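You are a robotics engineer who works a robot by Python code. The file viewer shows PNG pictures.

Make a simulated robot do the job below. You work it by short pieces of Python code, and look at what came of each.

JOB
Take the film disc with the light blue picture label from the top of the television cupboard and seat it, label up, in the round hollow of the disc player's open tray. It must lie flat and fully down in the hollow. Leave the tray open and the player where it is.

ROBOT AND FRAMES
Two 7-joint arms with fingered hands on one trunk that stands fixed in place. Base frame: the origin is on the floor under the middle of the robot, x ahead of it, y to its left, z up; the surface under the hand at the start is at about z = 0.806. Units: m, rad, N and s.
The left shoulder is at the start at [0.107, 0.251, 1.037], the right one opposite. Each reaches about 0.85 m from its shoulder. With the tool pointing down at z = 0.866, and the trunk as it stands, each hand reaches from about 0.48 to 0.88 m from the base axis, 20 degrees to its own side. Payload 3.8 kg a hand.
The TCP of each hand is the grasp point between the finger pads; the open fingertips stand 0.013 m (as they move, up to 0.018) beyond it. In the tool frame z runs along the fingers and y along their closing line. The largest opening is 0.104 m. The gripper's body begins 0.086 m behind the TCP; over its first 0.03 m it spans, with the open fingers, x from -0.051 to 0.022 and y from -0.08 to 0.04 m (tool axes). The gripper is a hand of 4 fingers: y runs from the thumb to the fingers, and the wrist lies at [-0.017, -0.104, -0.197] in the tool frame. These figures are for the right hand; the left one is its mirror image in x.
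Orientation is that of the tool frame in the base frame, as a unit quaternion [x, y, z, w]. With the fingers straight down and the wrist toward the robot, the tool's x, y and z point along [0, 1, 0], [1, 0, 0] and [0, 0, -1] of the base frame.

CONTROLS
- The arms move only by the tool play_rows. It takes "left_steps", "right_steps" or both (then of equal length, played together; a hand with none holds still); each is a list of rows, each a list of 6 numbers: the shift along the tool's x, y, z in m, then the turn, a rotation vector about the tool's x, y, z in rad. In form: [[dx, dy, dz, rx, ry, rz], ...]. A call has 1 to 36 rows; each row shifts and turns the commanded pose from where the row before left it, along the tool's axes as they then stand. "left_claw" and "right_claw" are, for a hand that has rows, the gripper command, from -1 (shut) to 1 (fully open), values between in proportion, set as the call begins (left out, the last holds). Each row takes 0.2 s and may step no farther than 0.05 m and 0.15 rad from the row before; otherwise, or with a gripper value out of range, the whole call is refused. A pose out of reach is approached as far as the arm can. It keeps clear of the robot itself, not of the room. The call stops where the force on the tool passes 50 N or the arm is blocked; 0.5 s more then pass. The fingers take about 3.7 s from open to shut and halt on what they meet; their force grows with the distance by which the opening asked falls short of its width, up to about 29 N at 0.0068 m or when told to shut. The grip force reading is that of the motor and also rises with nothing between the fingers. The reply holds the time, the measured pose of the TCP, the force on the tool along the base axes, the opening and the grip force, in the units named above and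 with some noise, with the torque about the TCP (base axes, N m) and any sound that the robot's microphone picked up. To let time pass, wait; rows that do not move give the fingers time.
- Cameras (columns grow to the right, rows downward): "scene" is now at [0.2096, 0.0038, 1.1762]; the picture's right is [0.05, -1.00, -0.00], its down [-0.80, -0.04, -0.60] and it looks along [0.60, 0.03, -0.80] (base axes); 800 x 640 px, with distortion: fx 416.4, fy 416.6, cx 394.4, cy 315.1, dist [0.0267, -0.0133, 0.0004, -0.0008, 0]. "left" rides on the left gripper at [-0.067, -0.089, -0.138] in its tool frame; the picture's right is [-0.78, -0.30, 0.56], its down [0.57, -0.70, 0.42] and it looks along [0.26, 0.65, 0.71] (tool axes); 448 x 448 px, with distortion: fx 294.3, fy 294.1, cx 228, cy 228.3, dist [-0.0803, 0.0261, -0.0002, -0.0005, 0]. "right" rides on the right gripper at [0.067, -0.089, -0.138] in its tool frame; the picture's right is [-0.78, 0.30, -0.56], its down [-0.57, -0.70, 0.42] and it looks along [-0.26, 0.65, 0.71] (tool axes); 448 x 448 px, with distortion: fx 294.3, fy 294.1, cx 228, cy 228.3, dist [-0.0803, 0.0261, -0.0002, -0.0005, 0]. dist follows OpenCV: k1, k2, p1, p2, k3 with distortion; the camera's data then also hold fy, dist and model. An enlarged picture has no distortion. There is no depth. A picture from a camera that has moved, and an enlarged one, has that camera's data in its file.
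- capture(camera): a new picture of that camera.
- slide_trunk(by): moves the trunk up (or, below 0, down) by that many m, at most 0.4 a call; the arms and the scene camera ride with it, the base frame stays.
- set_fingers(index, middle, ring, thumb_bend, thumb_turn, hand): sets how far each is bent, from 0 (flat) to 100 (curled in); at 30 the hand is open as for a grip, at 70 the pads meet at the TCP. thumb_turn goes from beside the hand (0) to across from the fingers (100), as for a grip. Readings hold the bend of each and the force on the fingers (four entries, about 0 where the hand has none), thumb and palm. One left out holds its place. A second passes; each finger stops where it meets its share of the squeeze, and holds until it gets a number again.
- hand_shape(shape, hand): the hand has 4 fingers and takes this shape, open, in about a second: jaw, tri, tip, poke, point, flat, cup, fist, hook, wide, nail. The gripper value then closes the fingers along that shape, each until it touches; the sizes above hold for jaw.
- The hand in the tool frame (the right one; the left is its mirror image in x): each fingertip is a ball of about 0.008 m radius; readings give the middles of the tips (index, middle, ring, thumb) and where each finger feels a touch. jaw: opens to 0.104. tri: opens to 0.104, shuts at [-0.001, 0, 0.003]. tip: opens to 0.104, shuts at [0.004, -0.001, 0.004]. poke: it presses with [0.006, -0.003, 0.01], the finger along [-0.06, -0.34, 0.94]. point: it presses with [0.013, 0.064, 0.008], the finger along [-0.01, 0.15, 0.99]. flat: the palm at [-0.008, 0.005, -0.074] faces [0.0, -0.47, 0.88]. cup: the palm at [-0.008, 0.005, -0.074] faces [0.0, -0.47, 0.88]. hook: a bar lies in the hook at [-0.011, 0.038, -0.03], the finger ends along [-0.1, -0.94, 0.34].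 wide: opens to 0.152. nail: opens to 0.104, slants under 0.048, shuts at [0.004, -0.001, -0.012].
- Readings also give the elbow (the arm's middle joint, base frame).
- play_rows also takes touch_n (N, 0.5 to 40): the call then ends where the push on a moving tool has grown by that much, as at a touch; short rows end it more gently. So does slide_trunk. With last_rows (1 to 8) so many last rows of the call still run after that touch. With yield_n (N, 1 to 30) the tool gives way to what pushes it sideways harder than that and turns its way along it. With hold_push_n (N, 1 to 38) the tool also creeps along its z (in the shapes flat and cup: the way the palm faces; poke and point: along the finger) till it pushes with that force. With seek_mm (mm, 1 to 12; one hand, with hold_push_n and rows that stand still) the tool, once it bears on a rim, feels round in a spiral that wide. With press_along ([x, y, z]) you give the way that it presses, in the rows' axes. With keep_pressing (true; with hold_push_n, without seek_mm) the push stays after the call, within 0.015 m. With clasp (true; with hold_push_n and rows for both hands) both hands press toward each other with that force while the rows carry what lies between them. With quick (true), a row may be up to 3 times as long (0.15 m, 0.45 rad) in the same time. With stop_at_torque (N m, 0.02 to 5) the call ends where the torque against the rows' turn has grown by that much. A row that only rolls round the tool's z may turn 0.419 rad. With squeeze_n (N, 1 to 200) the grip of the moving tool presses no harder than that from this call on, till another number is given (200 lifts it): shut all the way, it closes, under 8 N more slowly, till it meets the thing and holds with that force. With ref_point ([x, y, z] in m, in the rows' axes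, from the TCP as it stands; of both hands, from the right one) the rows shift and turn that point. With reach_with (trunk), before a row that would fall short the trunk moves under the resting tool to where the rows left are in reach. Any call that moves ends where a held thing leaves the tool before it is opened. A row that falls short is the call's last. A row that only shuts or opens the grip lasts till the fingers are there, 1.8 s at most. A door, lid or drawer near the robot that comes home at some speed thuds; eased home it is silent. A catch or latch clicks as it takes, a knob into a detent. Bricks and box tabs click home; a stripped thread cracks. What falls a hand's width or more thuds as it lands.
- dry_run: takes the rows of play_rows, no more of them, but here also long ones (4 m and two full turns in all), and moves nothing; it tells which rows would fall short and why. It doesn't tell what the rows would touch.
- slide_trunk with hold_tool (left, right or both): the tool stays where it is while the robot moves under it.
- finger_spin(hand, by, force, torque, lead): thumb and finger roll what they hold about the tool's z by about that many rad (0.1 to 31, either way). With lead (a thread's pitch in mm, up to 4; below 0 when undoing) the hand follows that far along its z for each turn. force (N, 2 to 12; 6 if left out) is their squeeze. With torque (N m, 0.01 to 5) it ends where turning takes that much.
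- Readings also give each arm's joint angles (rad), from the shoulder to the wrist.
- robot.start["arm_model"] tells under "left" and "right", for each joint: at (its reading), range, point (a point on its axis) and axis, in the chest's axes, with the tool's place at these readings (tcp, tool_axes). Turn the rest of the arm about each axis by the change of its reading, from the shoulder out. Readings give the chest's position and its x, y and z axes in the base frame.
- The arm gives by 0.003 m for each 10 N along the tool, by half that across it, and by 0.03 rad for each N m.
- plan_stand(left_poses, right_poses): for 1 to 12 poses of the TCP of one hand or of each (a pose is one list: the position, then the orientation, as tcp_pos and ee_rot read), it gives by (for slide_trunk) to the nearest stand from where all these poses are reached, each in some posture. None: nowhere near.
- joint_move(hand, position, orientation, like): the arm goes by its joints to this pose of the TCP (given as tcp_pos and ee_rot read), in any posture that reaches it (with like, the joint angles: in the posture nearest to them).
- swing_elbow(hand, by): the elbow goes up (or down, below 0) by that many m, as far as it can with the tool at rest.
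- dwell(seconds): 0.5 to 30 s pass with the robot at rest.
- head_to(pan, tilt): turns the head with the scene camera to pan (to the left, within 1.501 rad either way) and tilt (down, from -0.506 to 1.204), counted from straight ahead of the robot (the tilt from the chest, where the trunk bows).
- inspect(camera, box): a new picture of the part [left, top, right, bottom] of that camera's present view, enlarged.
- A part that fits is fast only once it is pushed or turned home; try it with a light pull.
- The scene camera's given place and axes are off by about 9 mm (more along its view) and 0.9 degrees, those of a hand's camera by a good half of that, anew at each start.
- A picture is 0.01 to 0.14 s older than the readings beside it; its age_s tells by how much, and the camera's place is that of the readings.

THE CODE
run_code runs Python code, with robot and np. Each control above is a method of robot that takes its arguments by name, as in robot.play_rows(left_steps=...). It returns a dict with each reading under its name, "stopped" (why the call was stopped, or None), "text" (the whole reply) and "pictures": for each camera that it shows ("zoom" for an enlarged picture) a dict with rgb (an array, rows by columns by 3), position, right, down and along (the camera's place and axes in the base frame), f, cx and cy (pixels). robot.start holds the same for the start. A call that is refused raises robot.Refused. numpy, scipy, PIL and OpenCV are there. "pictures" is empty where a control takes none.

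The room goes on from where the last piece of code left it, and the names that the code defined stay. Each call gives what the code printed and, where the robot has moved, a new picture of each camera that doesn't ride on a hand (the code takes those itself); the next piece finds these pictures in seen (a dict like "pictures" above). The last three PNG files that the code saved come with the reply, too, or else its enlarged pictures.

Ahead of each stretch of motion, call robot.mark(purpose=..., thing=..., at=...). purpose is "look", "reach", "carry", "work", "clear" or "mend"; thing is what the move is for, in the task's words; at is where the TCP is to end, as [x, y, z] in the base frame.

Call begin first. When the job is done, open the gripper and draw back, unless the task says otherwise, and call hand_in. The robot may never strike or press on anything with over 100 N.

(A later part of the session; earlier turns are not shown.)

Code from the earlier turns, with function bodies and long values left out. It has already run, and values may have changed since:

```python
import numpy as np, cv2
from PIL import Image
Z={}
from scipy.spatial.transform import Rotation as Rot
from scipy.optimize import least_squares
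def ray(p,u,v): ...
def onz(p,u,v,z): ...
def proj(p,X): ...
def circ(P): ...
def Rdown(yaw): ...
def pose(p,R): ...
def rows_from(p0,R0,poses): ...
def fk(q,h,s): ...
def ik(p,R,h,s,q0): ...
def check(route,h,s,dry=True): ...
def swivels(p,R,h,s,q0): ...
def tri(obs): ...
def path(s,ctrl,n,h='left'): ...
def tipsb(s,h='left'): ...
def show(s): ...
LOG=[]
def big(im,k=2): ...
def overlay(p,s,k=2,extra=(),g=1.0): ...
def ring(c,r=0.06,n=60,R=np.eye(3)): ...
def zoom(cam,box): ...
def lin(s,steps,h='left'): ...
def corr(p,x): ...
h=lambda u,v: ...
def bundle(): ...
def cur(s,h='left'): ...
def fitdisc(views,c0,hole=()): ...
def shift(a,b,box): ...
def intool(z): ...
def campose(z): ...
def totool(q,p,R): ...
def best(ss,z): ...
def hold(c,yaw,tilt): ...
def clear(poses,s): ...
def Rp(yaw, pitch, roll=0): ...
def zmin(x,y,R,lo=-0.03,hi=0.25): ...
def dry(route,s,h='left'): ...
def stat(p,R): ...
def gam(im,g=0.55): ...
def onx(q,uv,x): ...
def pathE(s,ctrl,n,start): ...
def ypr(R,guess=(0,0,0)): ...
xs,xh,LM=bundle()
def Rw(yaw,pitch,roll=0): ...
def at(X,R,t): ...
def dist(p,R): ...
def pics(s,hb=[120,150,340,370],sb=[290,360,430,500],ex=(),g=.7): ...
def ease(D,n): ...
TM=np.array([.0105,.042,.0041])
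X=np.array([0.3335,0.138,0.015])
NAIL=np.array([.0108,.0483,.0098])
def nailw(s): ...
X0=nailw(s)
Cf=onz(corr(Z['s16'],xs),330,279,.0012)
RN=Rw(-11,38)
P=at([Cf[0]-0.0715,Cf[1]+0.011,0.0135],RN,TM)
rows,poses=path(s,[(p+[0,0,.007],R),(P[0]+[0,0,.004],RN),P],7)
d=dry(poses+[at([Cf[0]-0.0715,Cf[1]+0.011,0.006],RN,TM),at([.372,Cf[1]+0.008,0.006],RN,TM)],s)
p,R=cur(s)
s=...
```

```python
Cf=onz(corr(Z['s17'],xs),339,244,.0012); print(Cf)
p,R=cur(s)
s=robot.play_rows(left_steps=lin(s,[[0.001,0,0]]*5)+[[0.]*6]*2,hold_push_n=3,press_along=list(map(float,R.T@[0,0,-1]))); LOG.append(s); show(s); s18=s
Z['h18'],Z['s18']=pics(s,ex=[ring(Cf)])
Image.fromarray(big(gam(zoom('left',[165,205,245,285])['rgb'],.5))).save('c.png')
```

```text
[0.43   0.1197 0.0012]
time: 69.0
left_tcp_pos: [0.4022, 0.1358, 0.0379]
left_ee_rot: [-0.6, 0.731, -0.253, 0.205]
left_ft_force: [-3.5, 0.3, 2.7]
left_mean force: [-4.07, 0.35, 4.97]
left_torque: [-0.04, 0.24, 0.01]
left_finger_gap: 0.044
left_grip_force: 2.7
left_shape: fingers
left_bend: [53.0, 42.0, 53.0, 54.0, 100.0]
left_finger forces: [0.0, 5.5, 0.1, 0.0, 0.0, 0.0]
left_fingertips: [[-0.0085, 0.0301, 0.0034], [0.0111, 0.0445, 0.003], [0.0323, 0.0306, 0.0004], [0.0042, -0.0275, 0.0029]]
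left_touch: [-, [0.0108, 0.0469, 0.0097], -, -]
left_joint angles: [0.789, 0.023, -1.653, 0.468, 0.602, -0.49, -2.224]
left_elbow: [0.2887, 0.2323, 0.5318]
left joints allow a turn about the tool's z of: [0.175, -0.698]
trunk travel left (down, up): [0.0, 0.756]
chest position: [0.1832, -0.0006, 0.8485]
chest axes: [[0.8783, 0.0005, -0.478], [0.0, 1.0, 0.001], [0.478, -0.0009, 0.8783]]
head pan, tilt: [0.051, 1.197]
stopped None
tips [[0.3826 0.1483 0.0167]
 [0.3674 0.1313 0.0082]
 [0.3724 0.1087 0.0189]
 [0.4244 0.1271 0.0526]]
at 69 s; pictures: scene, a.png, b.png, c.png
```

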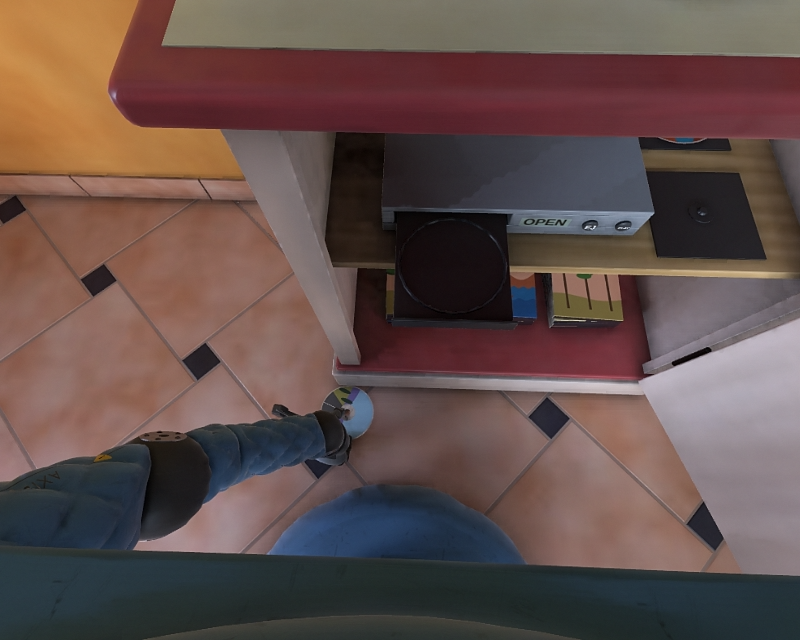

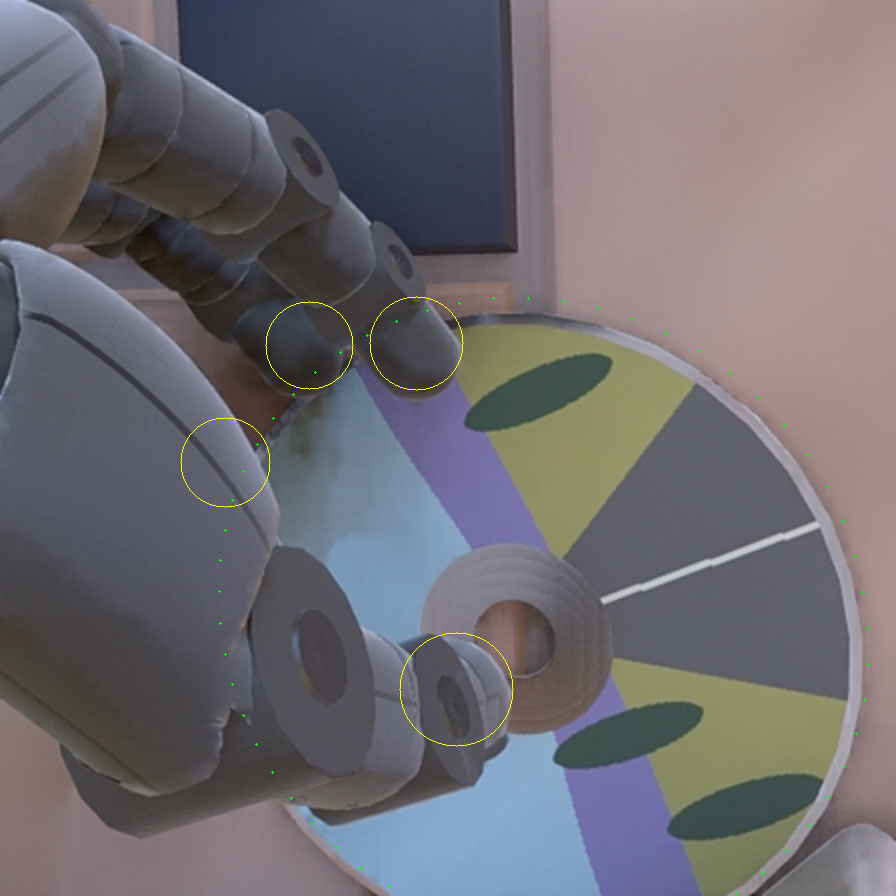

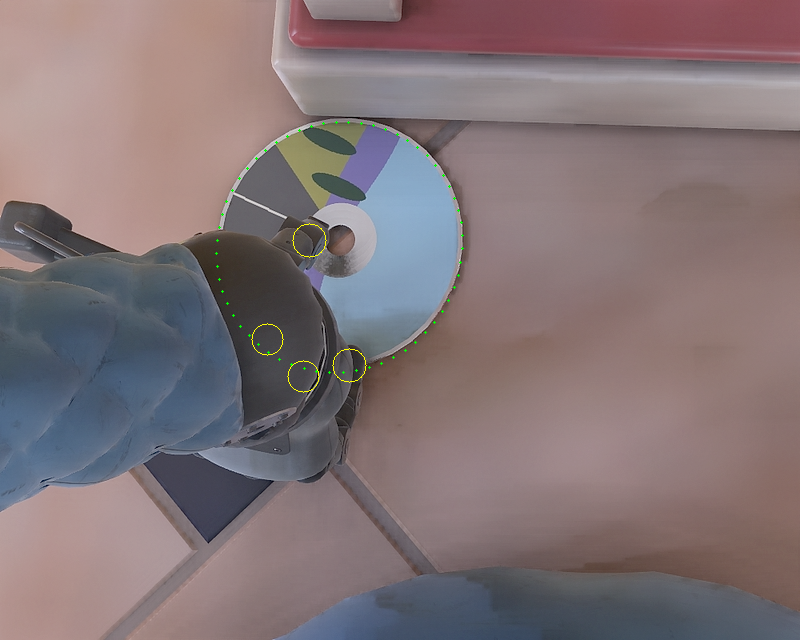

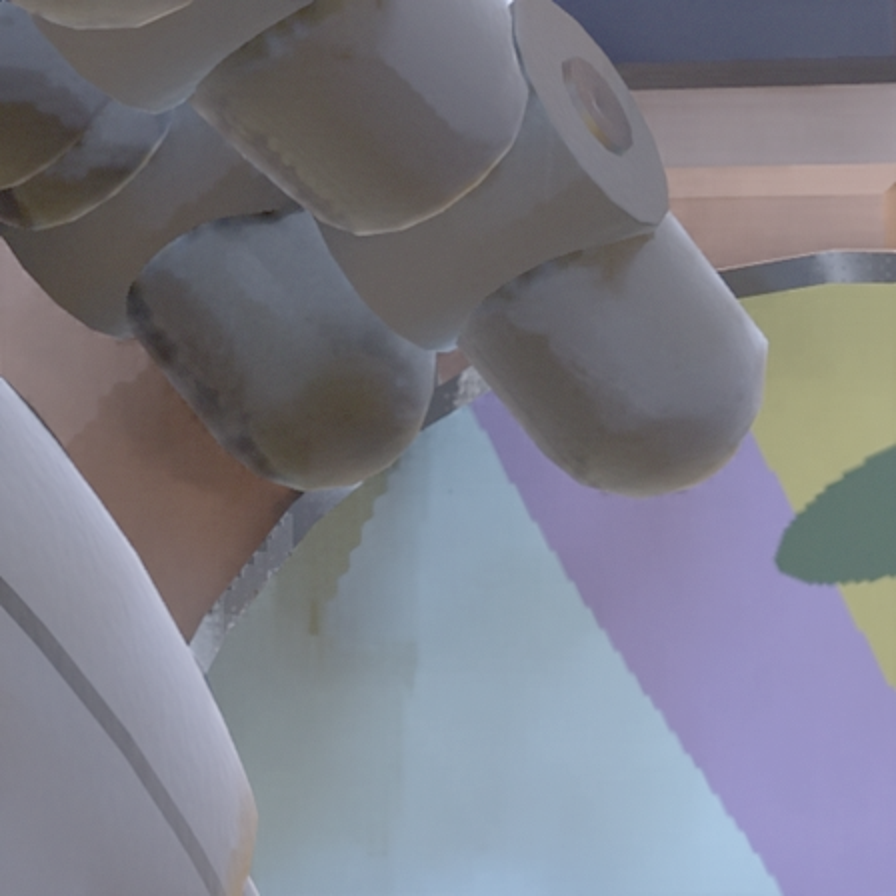

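```python
p,R=cur(s); U=np.array([np.cos(np.radians(-6)),np.sin(np.radians(-6)),0])
robot.mark(purpose='mend',thing='fallen film disc: tilt it up against the plinth',at=list(map(float,p+[0.05,0,0.1])))
s=robot.play_rows(left_steps=lin(s,[[0.0003,0,.001],[0.0002,0,.002],[0.0002,0,.003],[0.0002,0,.003],[0.0003,0,.003]])+[[0.]*6],hold_push_n=3.5,press_along=list(map(float,R.T@U))); LOG.append(s); show(s); s19=s
Z['h19'],Z['s19']=pics(s,ex=[ring(Cf)])
Image.fromarray(big(gam(zoom('left',[165,205,245,285])['rgb'],.5))).save('c.png')
```

```text
time: 70.7
left_tcp_pos: [0.4056, 0.1358, 0.0481]
left_ee_rot: [-0.6, 0.73, -0.254, 0.209]
left_ft_force: [-1.7, 0.1, -0.6]
left_torque: [0.0, 0.07, 0.0]
left_finger_gap: 0.044
left_grip_force: 1.0
left_shape: fingers
left_bend: [53.0, 39.0, 53.0, 54.0, 100.0]
left_finger forces: [0.0, 2.0, 0.0, 0.0, 0.0, 0.0]
left_fingertips: [[-0.0085, 0.0301, 0.0034], [0.0113, 0.0472, 0.0019], [0.0323, 0.0306, 0.0004], [0.0042, -0.0275, 0.0029]]
left_touch: [-, [0.0132, 0.049, 0.0107], -, -]
left_joint angles: [0.805, 0.106, -1.66, 0.649, 0.517, -0.574, -2.119]
left_elbow: [0.2918, 0.2573, 0.5331]
left joints allow a turn about the tool's z of: [0.349, -0.524]
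trunk travel left (down, up): [0.0, 0.756]
chest position: [0.1821, -0.0013, 0.8488]
chest axes: [[0.8783, 0.0005, -0.4781], [0.0, 1.0, 0.001], [0.4781, -0.0008, 0.8783]]
head pan, tilt: [0.051, 1.197]
stopped None
tips [[0.3862 0.1483 0.0267]
 [0.3683 0.1317 0.0173]
 [0.3761 0.1087 0.0288]
 [0.4277 0.1272 0.0629]]
at 71 s; pictures: scene, a.png, b.png, c.png
```

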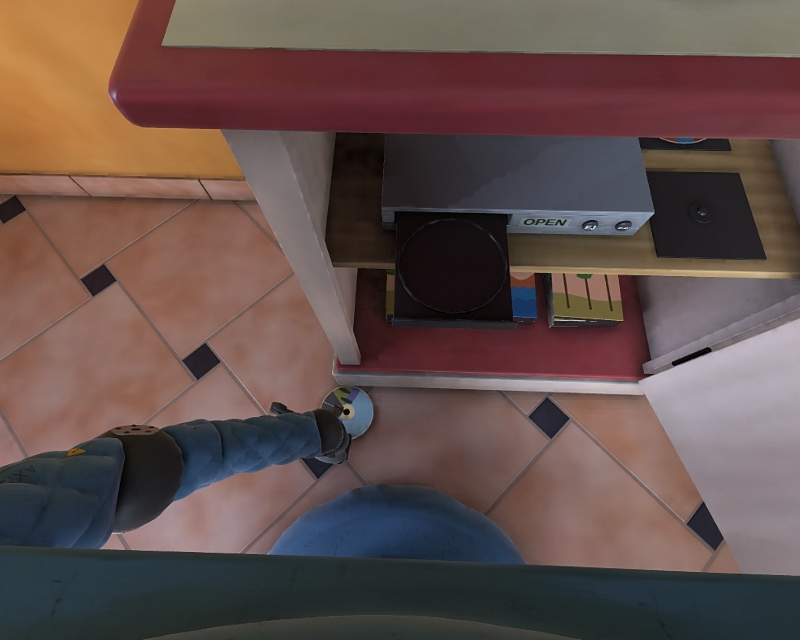

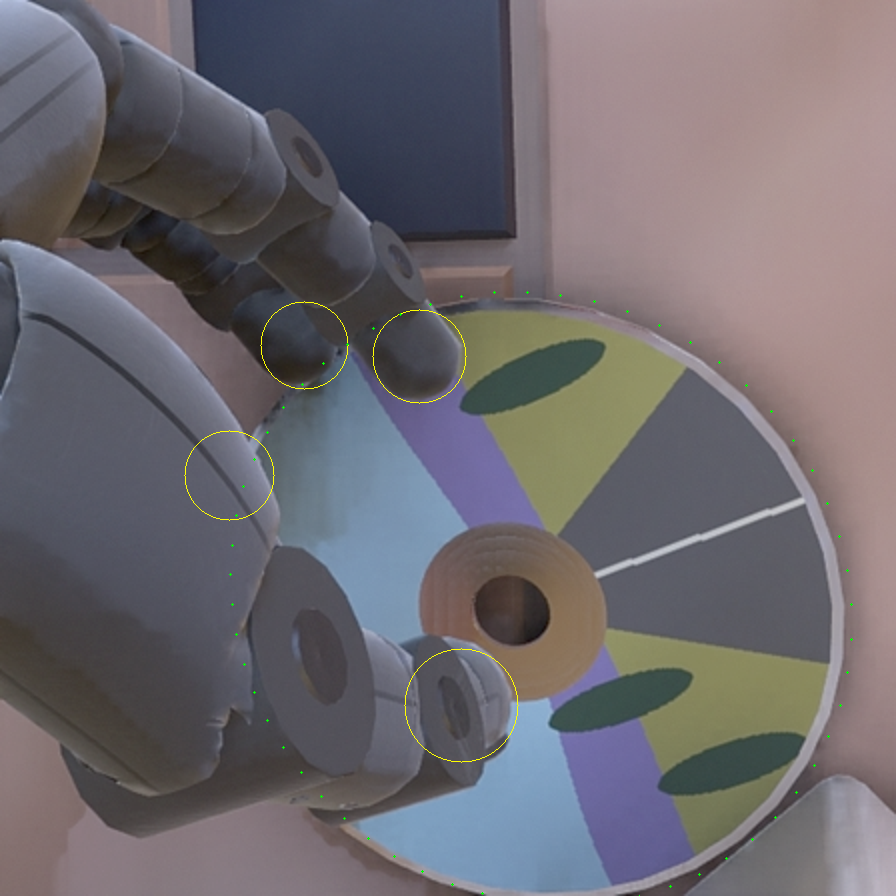

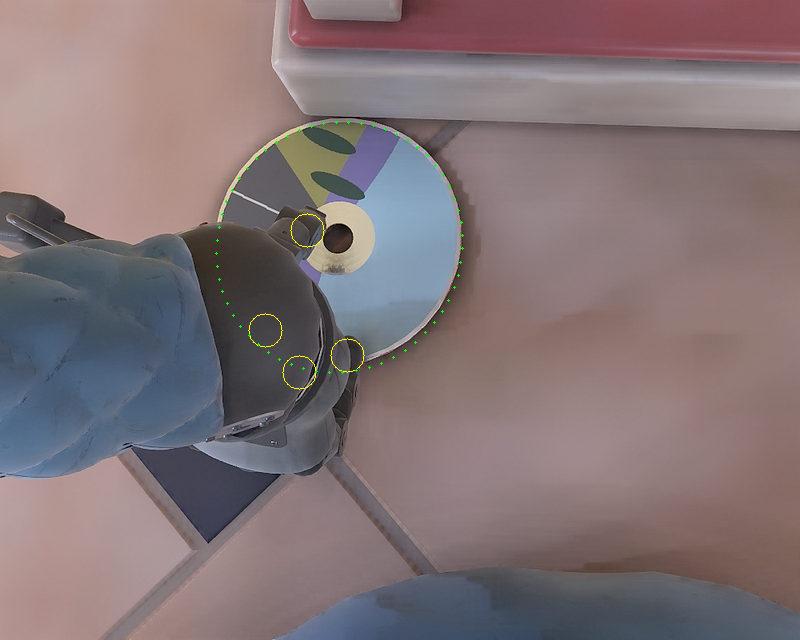

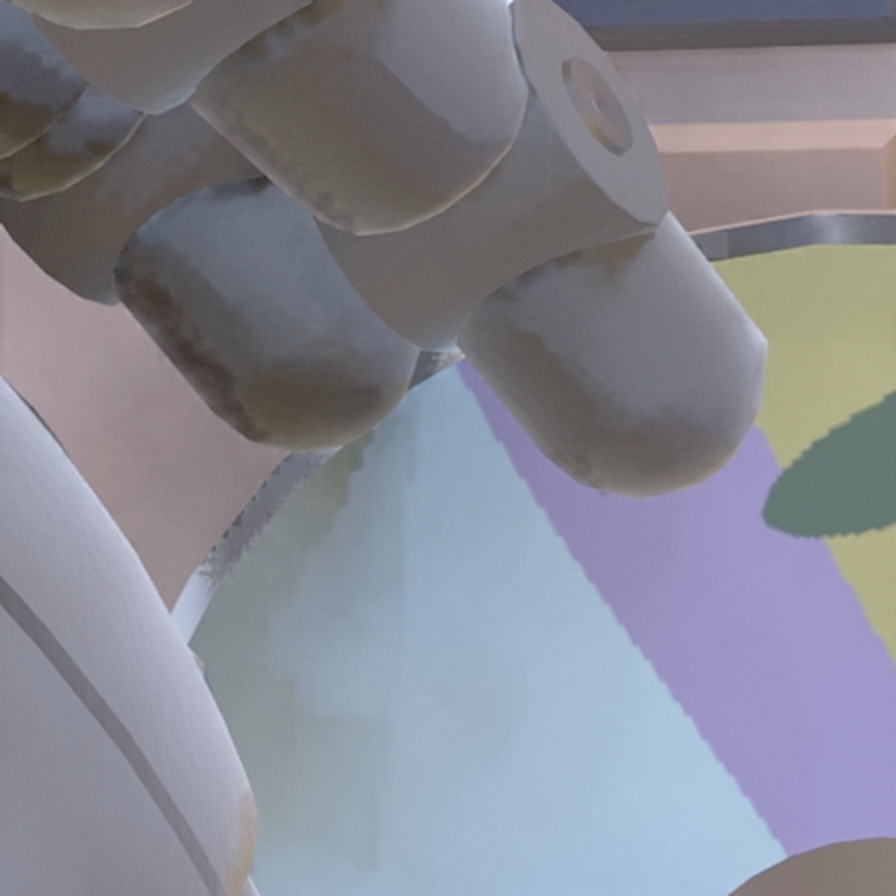

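```python
F0=np.array([0.4922,0.119,0.0006])
def rimpt(s):
    p,R=cur(s); return p+R@(np.array(s['left_fingertips'][1])+[0.001,0.002,0.0085])
def theta(E): return np.degrees(np.arctan2(E[2]-F0[2],F0[0]-E[0]))
def raise_by(s,dth,n,dphi=0,push=3.):
    p,R=cur(s); E=rimpt(s); t=R.T@(E-p); u=np.arange(1,n+1)/n; u=0.4*u+0.6*(3*u**2-2*u**3)
    poses=[at(F0+Rot.from_euler('y',dth*k,degrees=True).apply(E-F0),R@Rot.from_euler('x',dphi*k,degrees=True).as_matrix(),t) for k in u]
    U=-Rot.from_euler('y',dth/2,degrees=True).apply(E-F0); U/=np.linalg.norm(U)
    rows=rows_from(p,R,poses); d=robot.dry_run(left_steps=rows); assert 'every' in d['text'],d['text']
    s=robot.play_rows(left_steps=rows,hold_push_n=push,press_along=list(map(float,poses[n//2][1].T@U))); LOG.append(s)
    E=rimpt(s); print('theta',round(theta(E),1),'len',round(np.linalg.norm(E-F0),4),s['left_ft_force'],s['left_finger forces'],s['left_bend'],s['left_fingertips'][1],s.get('left_touch'),s['stopped'])
    return s
print(theta(rimpt(s)),np.linalg.norm(rimpt(s)-F0))
s=raise_by(s,18,10)
if s['left_finger forces'][1]>1: s=raise_by(s,18,10)
s20=s; Z['h20'],Z['s20']=pics(s,sb=[280,330,420,470])
Z['h20z']=zoom('left',[165,200,245,280]); Image.fromarray(big(gam(Z['h20z']['rgb'],.5))).save('c.png')
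```

```text
4.174141044828828 0.12129444217066775
theta 22.6 len 0.1209 [-2.0, 1.2, 1.2] [0.0, 2.3, 0.1, 0.0, 0.0, 0.0] [53.0, 38.0, 53.0, 54.0, 100.0] [0.011, 0.05, 0.0018] [None, [0.0158, 0.0511, 0.011], None, None] None
theta 39.8 len 0.12 [-1.1, -0.2, 1.7] [0.1, 1.9, 0.0, 0.0, 0.0, 0.1] [53.0, 38.0, 53.0, 54.0, 100.0] [0.0117, 0.0512, 0.0016] [None, [0.016, 0.0509, 0.0103], None, None] None
at 75 s; pictures: scene, a.png, b.png, c.png
```

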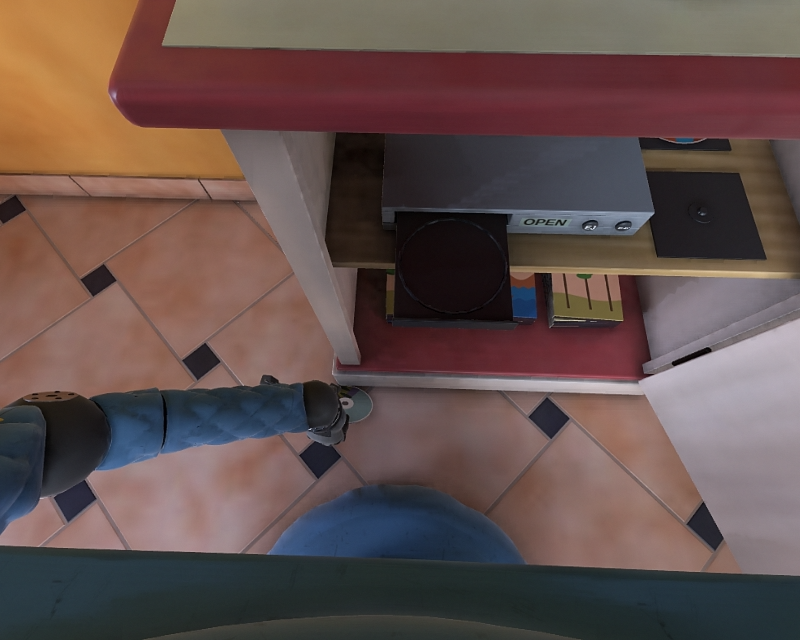

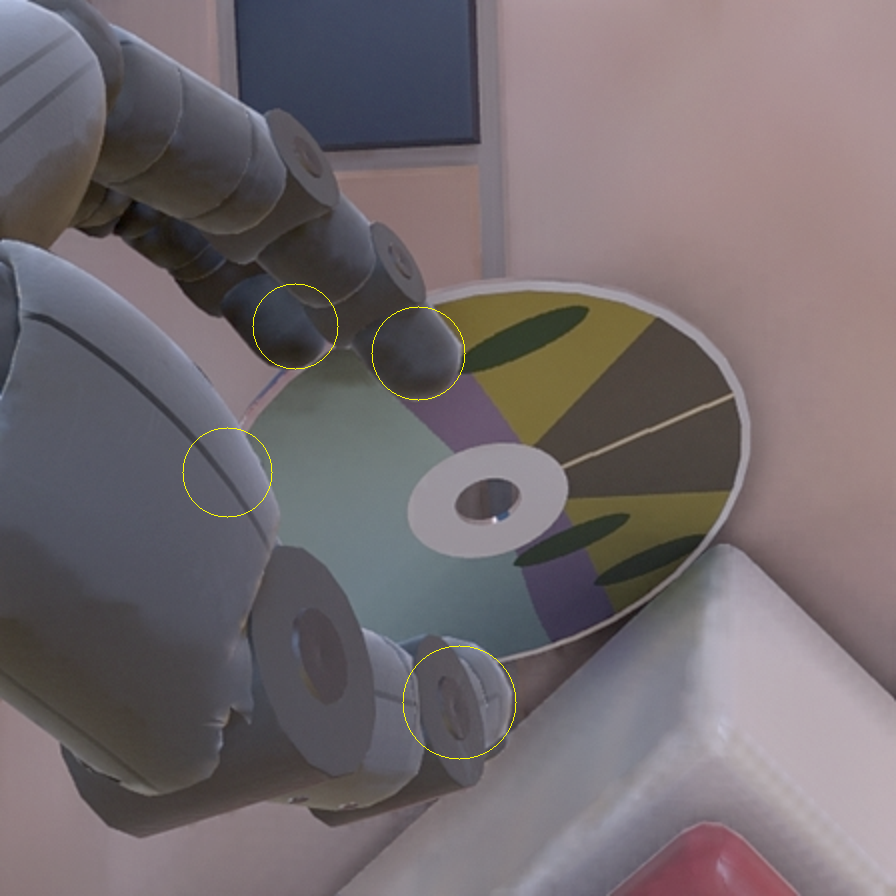

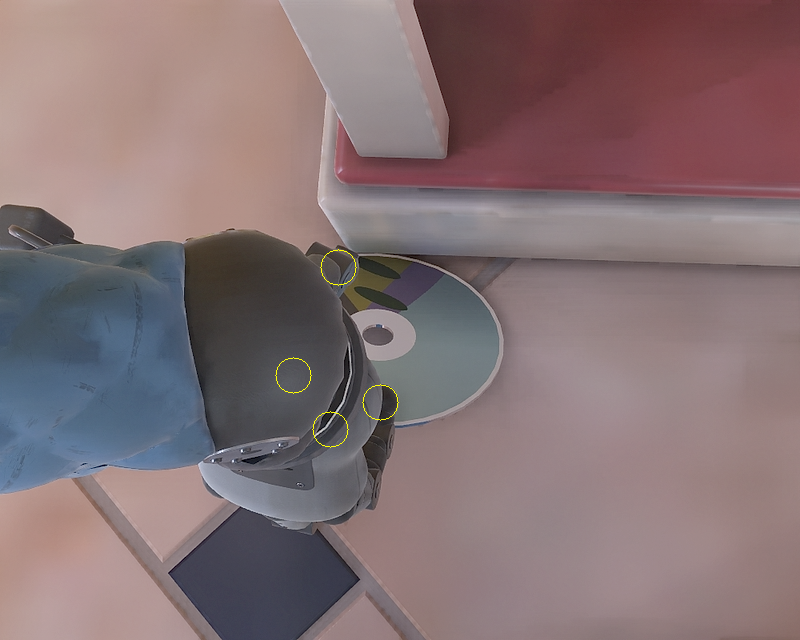

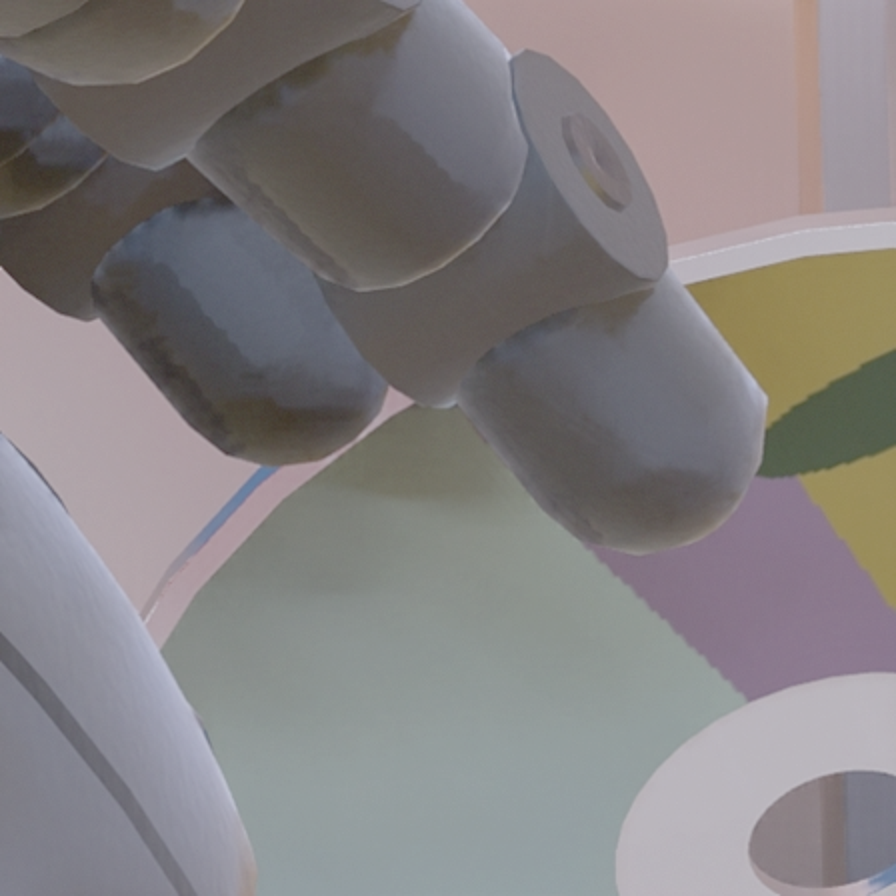

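```python
def fit2(views,holes,c0,n0):
    R0=Rot.align_vectors([n0],[[0,0,1]])[0]
    def f(x):
        n=(R0*Rot.from_rotvec([x[3],x[4],0])).apply([0,0,1]); Rn=Rot.align_vectors([n],[[0,0,1]])[0].as_matrix(); r=[]
        for q,pts,rad in views:
            U=proj(q,ring(x[:3],rad,720,Rn)); sc=((x[:3]-q['position'])@q['along'])/q['f']
            for uv in pts:
                i=np.argmin(((U-uv)**2).sum(1)); t=U[(i+1)%720]-U[i-1]; t/=np.linalg.norm(t); e=np.array(uv)-U[i]; r.append((e[0]*t[1]-e[1]*t[0])*sc)
        for q,uv in holes: r+=list((proj(q,x[:3])[0]-uv)/q['f']*((x[:3]-q['position'])@q['along']))
        return np.array(r)*1000
    r=least_squares(f,np.r_[c0,0.01,0.01],x_scale=.01); return r.x[:3],(R0*Rot.from_rotvec([r.x[3],r.x[4],0])).apply([0,0,1]),r.fun
p,R=best(s,Z['h20']); qh=intool(Z['h20']); qs=totool(corr(Z['s20'],xs),p,R)
vh=(qh,[h(*a) for a in [(430,292),(510,278),(600,289),(680,324),(735,380),(751,440),(735,505),(680,572),(600,628),(510,660),(242,420),(270,385)]],.0598)
vs=(qs,[(380,253),(440,266),(485,300),(504,345),(485,390),(440,417),(400,425)],.0598)
for V,Hh in [([vh],[(qh,h(488,501))]),([vh,vs],[(qh,h(488,501)),(qs,(377,335))])]:
    c,n,res=fit2(V,Hh,R.T@(np.array([.446,.119,.04])-p),R.T@np.array([.64,0,.77])); print('tool',c,n,'world',p+R@c,R@n,np.abs(res).max())
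    def rimd(t):
        d=np.array(t)-c; hh=d@n; rr=np.linalg.norm(d-hh*n); return round(hh,4),round(rr,4),round(np.hypot(max(rr-.06,0),hh),4)
    print('middle',rimd(s['left_fingertips'][1]))
    for y in (.03,.04,.045,.05,.06): print(y,'index',rimd([-.0085-(y-.03)*.11,y,.0033]),'ring',rimd([.0323+(y-.03)*.07,y,.0004]))
```

```text
tool [0.0141 0.0417 0.0712] [ 0.0175 -0.9763 -0.2159] world [0.4457 0.1189 0.0361] [ 0.6164 -0.1395  0.775 ] 0.6221888038098131
middle (np.float64(0.0057), np.float64(0.0701), np.float64(0.0116))
0.03 index (np.float64(0.0256), np.float64(0.0678), np.float64(0.0268)) ring (np.float64(0.027), np.float64(0.0689), np.float64(0.0284))
0.04 index (np.float64(0.0159), np.float64(0.0702), np.float64(0.0189)) ring (np.float64(0.0172), np.float64(0.0712), np.float64(0.0206))
0.045 index (np.float64(0.011), np.float64(0.0714), np.float64(0.0158)) ring (np.float64(0.0124), np.float64(0.0724), np.float64(0.0175))
0.05 index (np.float64(0.0061), np.float64(0.0725), np.float64(0.0139)) ring (np.float64(0.0075), np.float64(0.0736), np.float64(0.0155))
0.06 index (np.float64(-0.0037), np.float64(0.0749), np.float64(0.0153)) ring (np.float64(-0.0023), np.float64(0.0759), np.float64(0.016))
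tool [0.0133 0.0389 0.0677] [ 0.0036 -0.981  -0.1937] world [0.4459 0.1198 0.0405] [ 0.6363 -0.1293  0.7605] 1.1185718735298682
middle (np.float64(0.0007), np.float64(0.0673), np.float64(0.0073))
0.03 index (np.float64(0.0211), np.float64(0.0653), np.float64(0.0218)) ring (np.float64(0.0218), np.float64(0.0671), np.float64(0.0229))
0.04 index (np.float64(0.0113), np.float64(0.0675), np.float64(0.0135)) ring (np.float64(0.012), np.float64(0.0692), np.float64(0.0151))
0.045 index (np.float64(0.0064), np.float64(0.0685), np.float64(0.0107)) ring (np.float64(0.0071), np.float64(0.0702), np.float64(0.0124))
0.05 index (np.float64(0.0015), np.float64(0.0696), np.float64(0.0098)) ring (np.float64(0.0022), np.float64(0.0712), np.float64(0.0114))
0.06 index (np.float64(-0.0083), np.float64(0.0718), np.float64(0.0145)) ring (np.float64(-0.0076), np.float64(0.0733), np.float64(0.0153))
at 75 s; pictures: none, as the robot has not moved
```

```python
def brief(s):
    E=rimpt(s); print(s['time'],'theta',round(theta(E),1),'len',round(np.linalg.norm(E-F0),4),s['left_ft_force'],s['left_finger forces'],s['left_bend'],s['left_fingertips'],s.get('left_touch'),s['stopped'])
def settle(s,idx,goal,tol=1.5,n=8):
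    for i in range(n):
        if abs(s['left_bend'][idx]-goal)<=tol: break
        s=robot.dwell(seconds=0.8); LOG.append(s); brief(s)
    return s
s=robot.set_fingers(ring=26,hand='left'); LOG.append(s); brief(s)
s=settle(s,2,26)
Z['h21'],Z['s21']=pics(s,sb=[280,330,420,470])
```

```text
76.7 theta 40.1 len 0.1201 [-2.6, 0.0, 1.8] [0.0, 2.9, 0.0, 0.0, 0.0, 0.0] [53.0, 37.0, 38.0, 53.0, 100.0] [[-0.0085, 0.0301, 0.0034], [0.0117, 0.0512, 0.0016], [0.0337, 0.0492, -0.0004], [0.0042, -0.0275, 0.0029]] [None, [0.0158, 0.0518, 0.0103], None, None] None
77.5 theta 40.1 len 0.1201 [-2.9, 0.2, 2.3] [0.0, 3.0, 0.0, 0.1, 0.0, 0.0] [53.0, 37.0, 31.0, 52.0, 100.0] [[-0.0085, 0.0301, 0.0034], [0.0117, 0.0512, 0.0016], [0.0344, 0.0584, -0.0013], [0.0042, -0.0275, 0.0029]] [None, [0.0159, 0.0524, 0.0101], None, None] None
78.3 theta 40.1 len 0.1201 [-1.5, 0.1, 2.1] [0.1, 3.2, 0.1, 0.0, 0.1, 0.0] [53.0, 37.0, 26.0, 51.0, 100.0] [[-0.0085, 0.0301, 0.0034], [0.0117, 0.0512, 0.0016], [0.0352, 0.0643, -0.0015], [0.0042, -0.0275, 0.0029]] [None, [0.0161, 0.0518, 0.0103], None, None] None
at 78 s; pictures: scene, a.png, b.png
```

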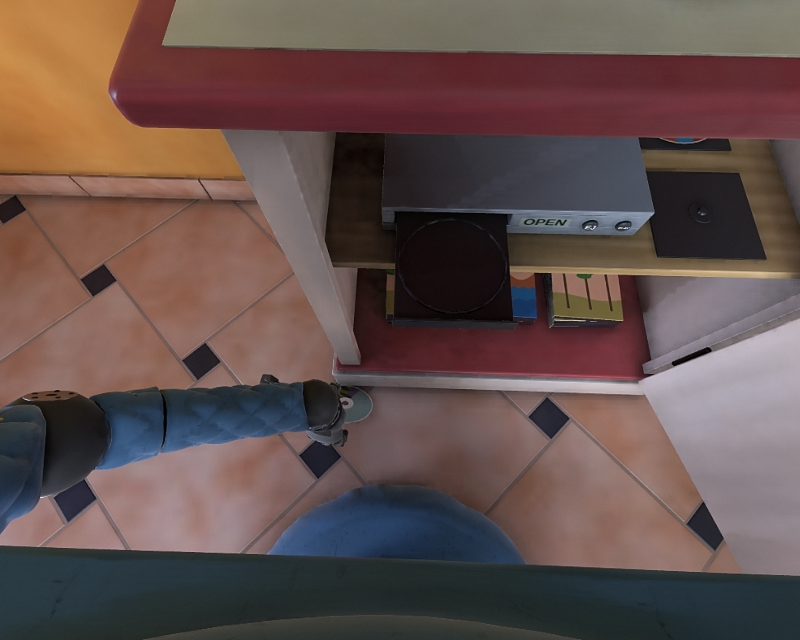

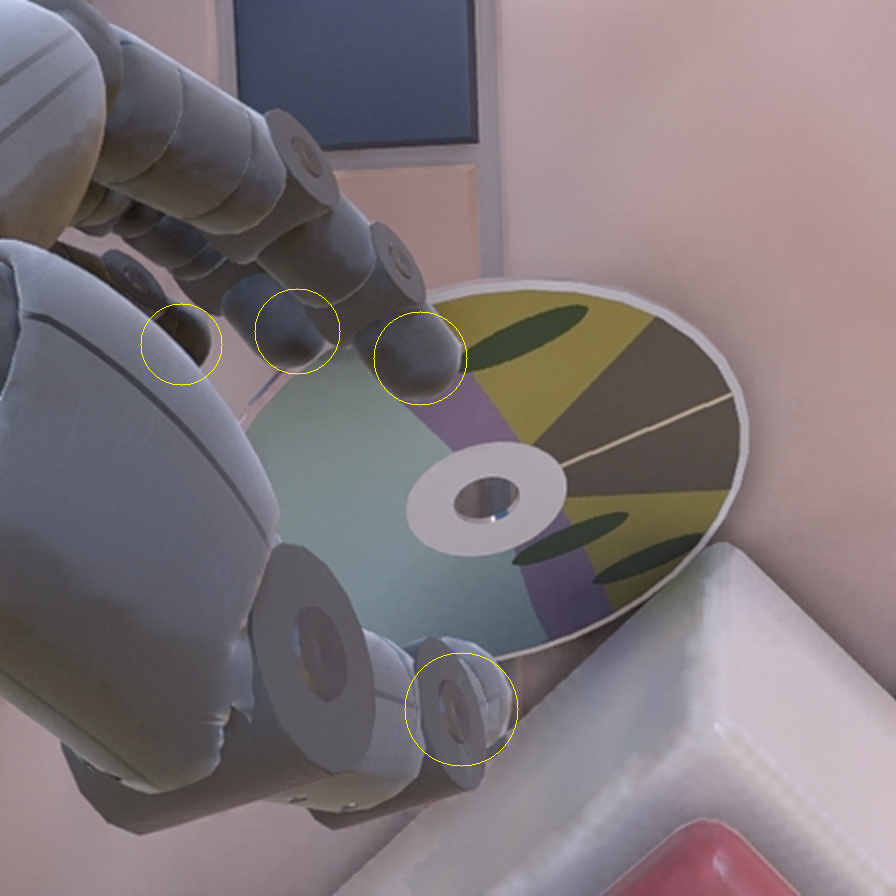

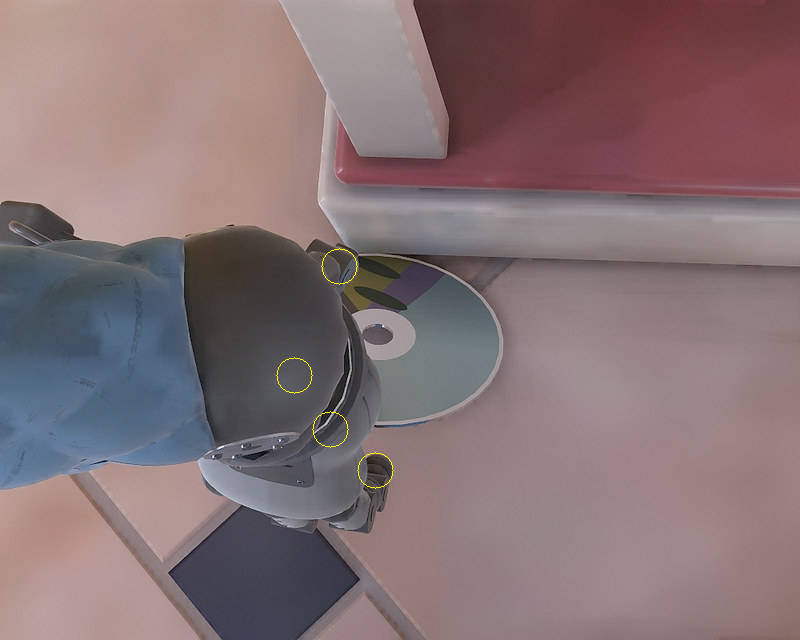

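```python
def raise_by(s,dth,n,dphi=0,push=3.,dy=0):
    p,R=cur(s); E=rimpt(s); t=R.T@(E-p); u=np.arange(1,n+1)/n; u=0.4*u+0.6*(3*u**2-2*u**3)
    poses=[at(F0+Rot.from_euler('y',dth*k,degrees=True).apply(E-F0),R@Rot.from_rotvec(np.radians([dphi*k,dy*k,0])).as_matrix(),t) for k in u]
    U=-Rot.from_euler('y',dth/2,degrees=True).apply(E-F0); U/=np.linalg.norm(U)
    rows=rows_from(p,R,poses); d=robot.dry_run(left_steps=rows); assert 'every' in d['text'],d['text']
    s=robot.play_rows(left_steps=rows,hold_push_n=push,press_along=list(map(float,poses[n//2][1].T@U))); LOG.append(s); brief(s)
    return s
s=raise_by(s,6,7,dy=-8)
assert s['left_finger forces'][1]>1
s=robot.set_fingers(index=27,hand='left'); LOG.append(s); brief(s)
s=settle(s,0,27)
Z['h22'],Z['s22']=pics(s,sb=[280,330,420,470]); s22=s
Z['h22z']=zoom('left',[165,185,245,265]); Image.fromarray(big(gam(Z['h22z']['rgb'],.5))).save('c.png')
```

```text
80.1 theta 46.2 len 0.1202 [-2.7, 1.6, 1.7] [0.0, 4.0, 0.0, 0.0, 0.1, 0.0] [53.0, 38.0, 26.0, 51.0, 100.0] [[-0.0085, 0.0301, 0.0034], [0.0117, 0.0512, 0.0016], [0.0352, 0.0643, -0.0015], [0.0042, -0.0275, 0.0029]] [None, [0.0164, 0.0506, 0.0097], None, None] None
81.4 theta 46.2 len 0.1202 [-2.6, 0.3, 2.8] [0.1, 4.0, 0.0, 0.1, 0.1, 0.0] [40.0, 38.0, 26.0, 50.0, 100.0] [[-0.0105, 0.0469, 0.0036], [0.0117, 0.0512, 0.0016], [0.0352, 0.0643, -0.0015], [0.0042, -0.0275, 0.0029]] [None, [0.0155, 0.0513, 0.0096], None, None] None
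82.2 theta 46.2 len 0.1202 [-3.6, 0.1, 3.4] [0.0, 4.0, 0.0, 0.0, 0.1, 0.1] [35.0, 38.0, 26.0, 52.0, 100.0] [[-0.0119, 0.0543, 0.003], [0.0117, 0.0512, 0.0016], [0.0352, 0.0643, -0.0015], [0.0042, -0.0275, 0.0029]] [None, [0.017, 0.0514, 0.0105], None, None] None
83.0 theta 46.2 len 0.1202 [-3.0, 0.9, 2.6] [0.0, 3.9, 0.0, 0.0, 0.0, 0.1] [32.0, 38.0, 26.0, 54.0, 100.0] [[-0.0129, 0.0562, 0.0029], [0.0117, 0.0512, 0.0016], [0.0352, 0.0643, -0.0015], [0.0042, -0.0275, 0.0029]] [None, [0.0157, 0.0504, 0.0091], None, None] None
83.8 theta 46.2 len 0.1202 [-3.0, 0.6, 3.9] [0.0, 4.0, 0.0, 0.0, 0.1, 0.0] [29.0, 38.0, 26.0, 57.0, 100.0] [[-0.0116, 0.0596, 0.0024], [0.0117, 0.0512, 0.0016], [0.0352, 0.0643, -0.0015], [0.0042, -0.0275, 0.0029]] [None, [0.0163, 0.0509, 0.0105], None, None] None
84.6 theta 46.2 len 0.1202 [-2.0, 0.7, 3.4] [0.0, 4.0, 0.0, 0.0, 0.0, 0.0] [28.0, 38.0, 26.0, 57.0, 100.0] [[-0.0125, 0.0605, 0.0016], [0.0117, 0.0512, 0.0016], [0.0352, 0.0643, -0.0015], [0.0042, -0.0275, 0.0029]] [None, [0.0164, 0.0503, 0.0103], None, None] None
at 85 s; pictures: scene, a.png, b.png, c.png
```

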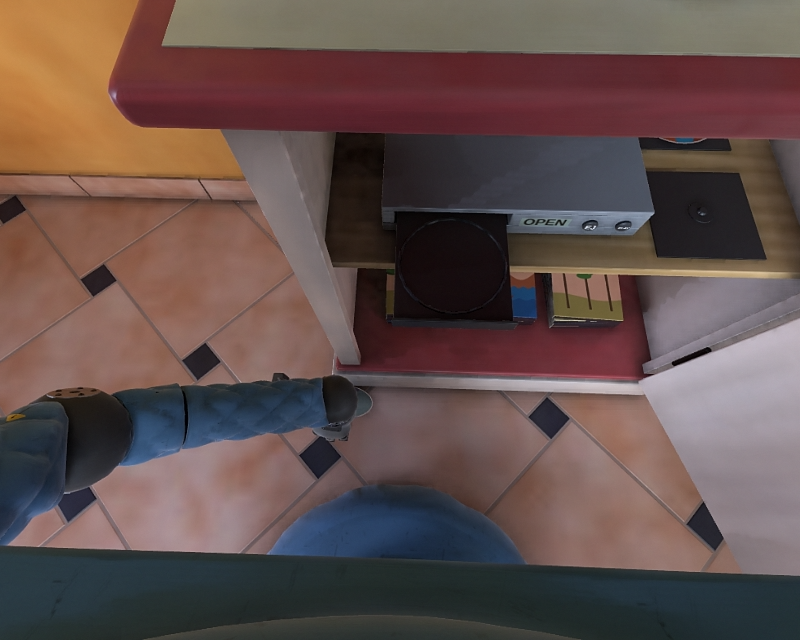

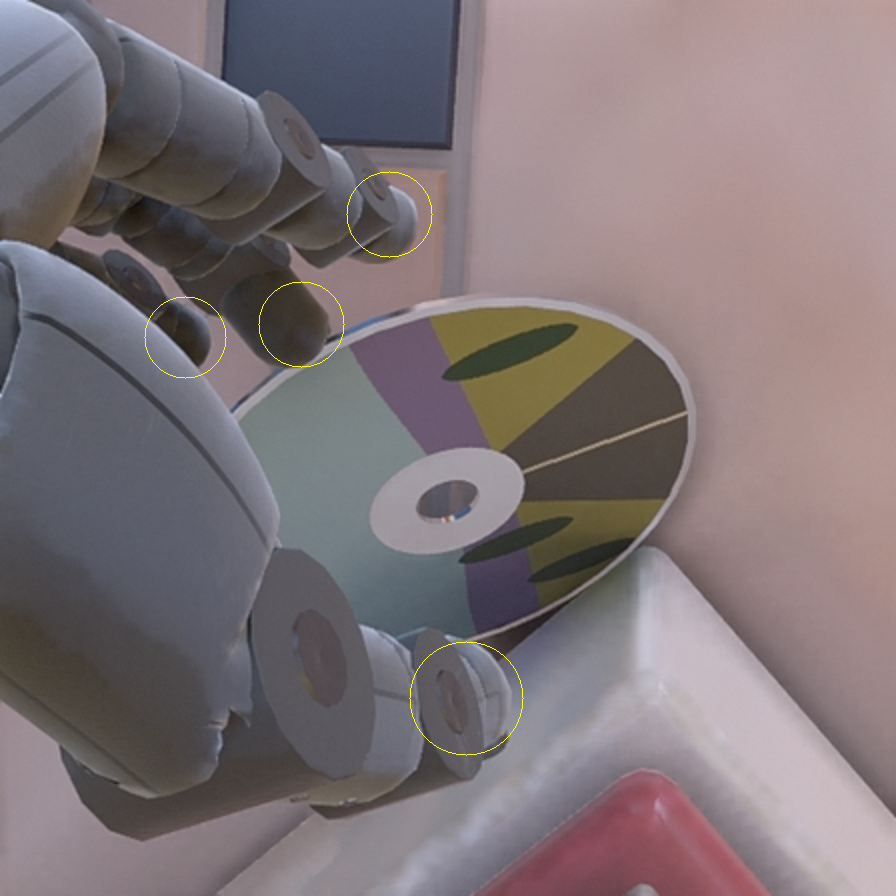

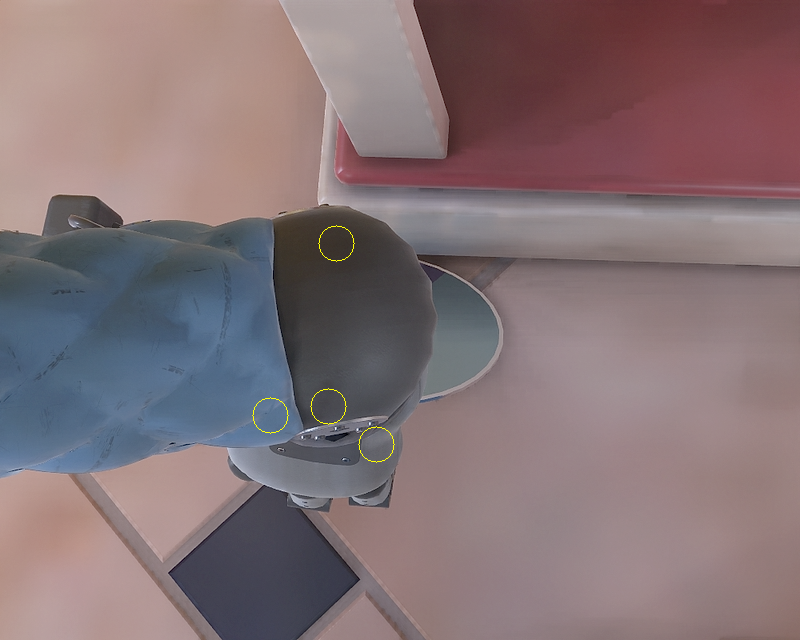

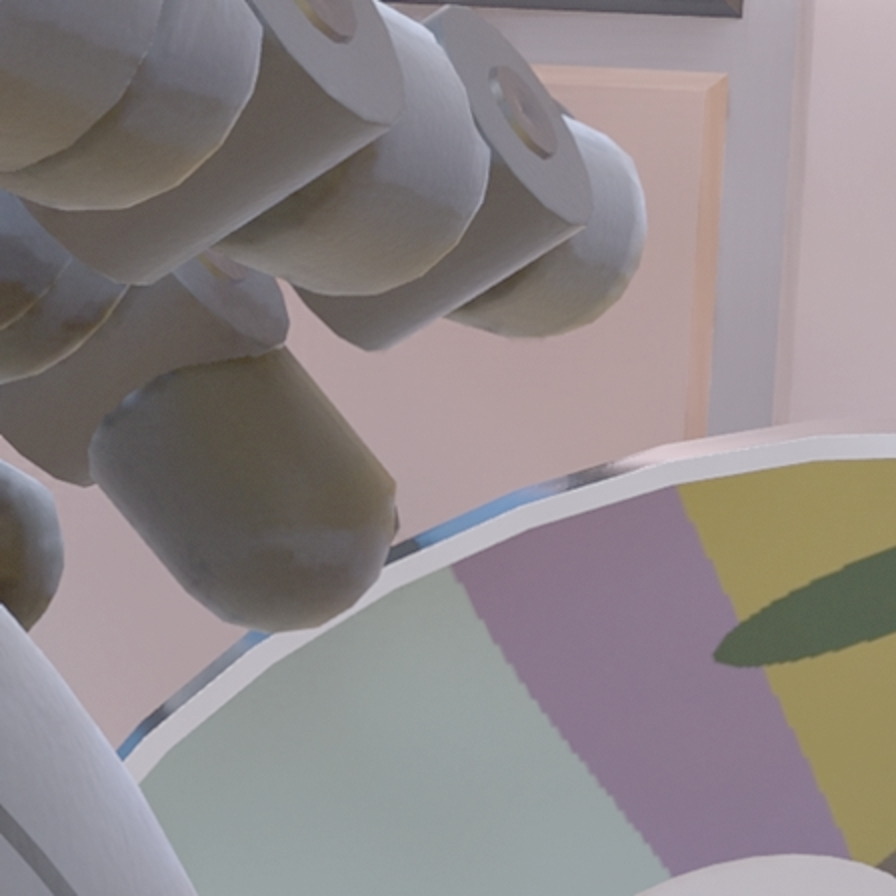

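```python
def raise_by(s,dth,n,dphi=0,push=3.,dy=0,**kw):
    p,R=cur(s); E=rimpt(s); t=R.T@(E-p); u=np.arange(1,n+1)/n; u=0.4*u+0.6*(3*u**2-2*u**3)
    poses=[at(F0+Rot.from_euler('y',dth*k,degrees=True).apply(E-F0),R@Rot.from_rotvec(np.radians([dphi*k,dy*k,0])).as_matrix(),t) for k in u]
    U=-Rot.from_euler('y',dth/2,degrees=True).apply(E-F0); U/=np.linalg.norm(U)
    rows=rows_from(p,R,poses); d=robot.dry_run(left_steps=rows); assert 'every' in d['text'],d['text']
    s=robot.play_rows(left_steps=rows,hold_push_n=push,press_along=list(map(float,poses[n//2][1].T@U)),**kw); LOG.append(s); brief(s)
    return s
s=raise_by(s,-1,7,dy=7,squeeze_n=25)
assert s['left_finger forces'][1]>1
s=robot.set_fingers(middle=63,hand='left'); LOG.append(s); brief(s)
Z['h23'],Z['s23']=pics(s,sb=[280,330,420,470]); s23=s
```

```text
86.3 theta 45.1 len 0.1205 [-1.9, 0.0, 2.1] [0.1, 1.9, 0.0, 0.1, 0.0, 0.1] [27.0, 39.0, 26.0, 57.0, 100.0] [[-0.0125, 0.0624, 0.0009], [0.0108, 0.0495, 0.0002], [0.0352, 0.0643, -0.0015], [0.0042, -0.0275, 0.0029]] [None, [0.0157, 0.0489, 0.0093], None, None] None
87.1 theta 48.3 len 0.1203 [-4.0, 0.5, 5.7] [0.0, 6.8, 0.1, 0.0, 0.0, 0.0] [27.0, 44.0, 26.0, 54.0, 100.0] [[-0.0125, 0.0624, 0.0009], [0.0114, 0.0423, 0.0019], [0.0352, 0.0643, -0.0015], [0.0042, -0.0275, 0.0029]] [None, [0.0163, 0.0422, 0.011], None, None] None
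at 87 s; pictures: scene, a.png, b.png
```

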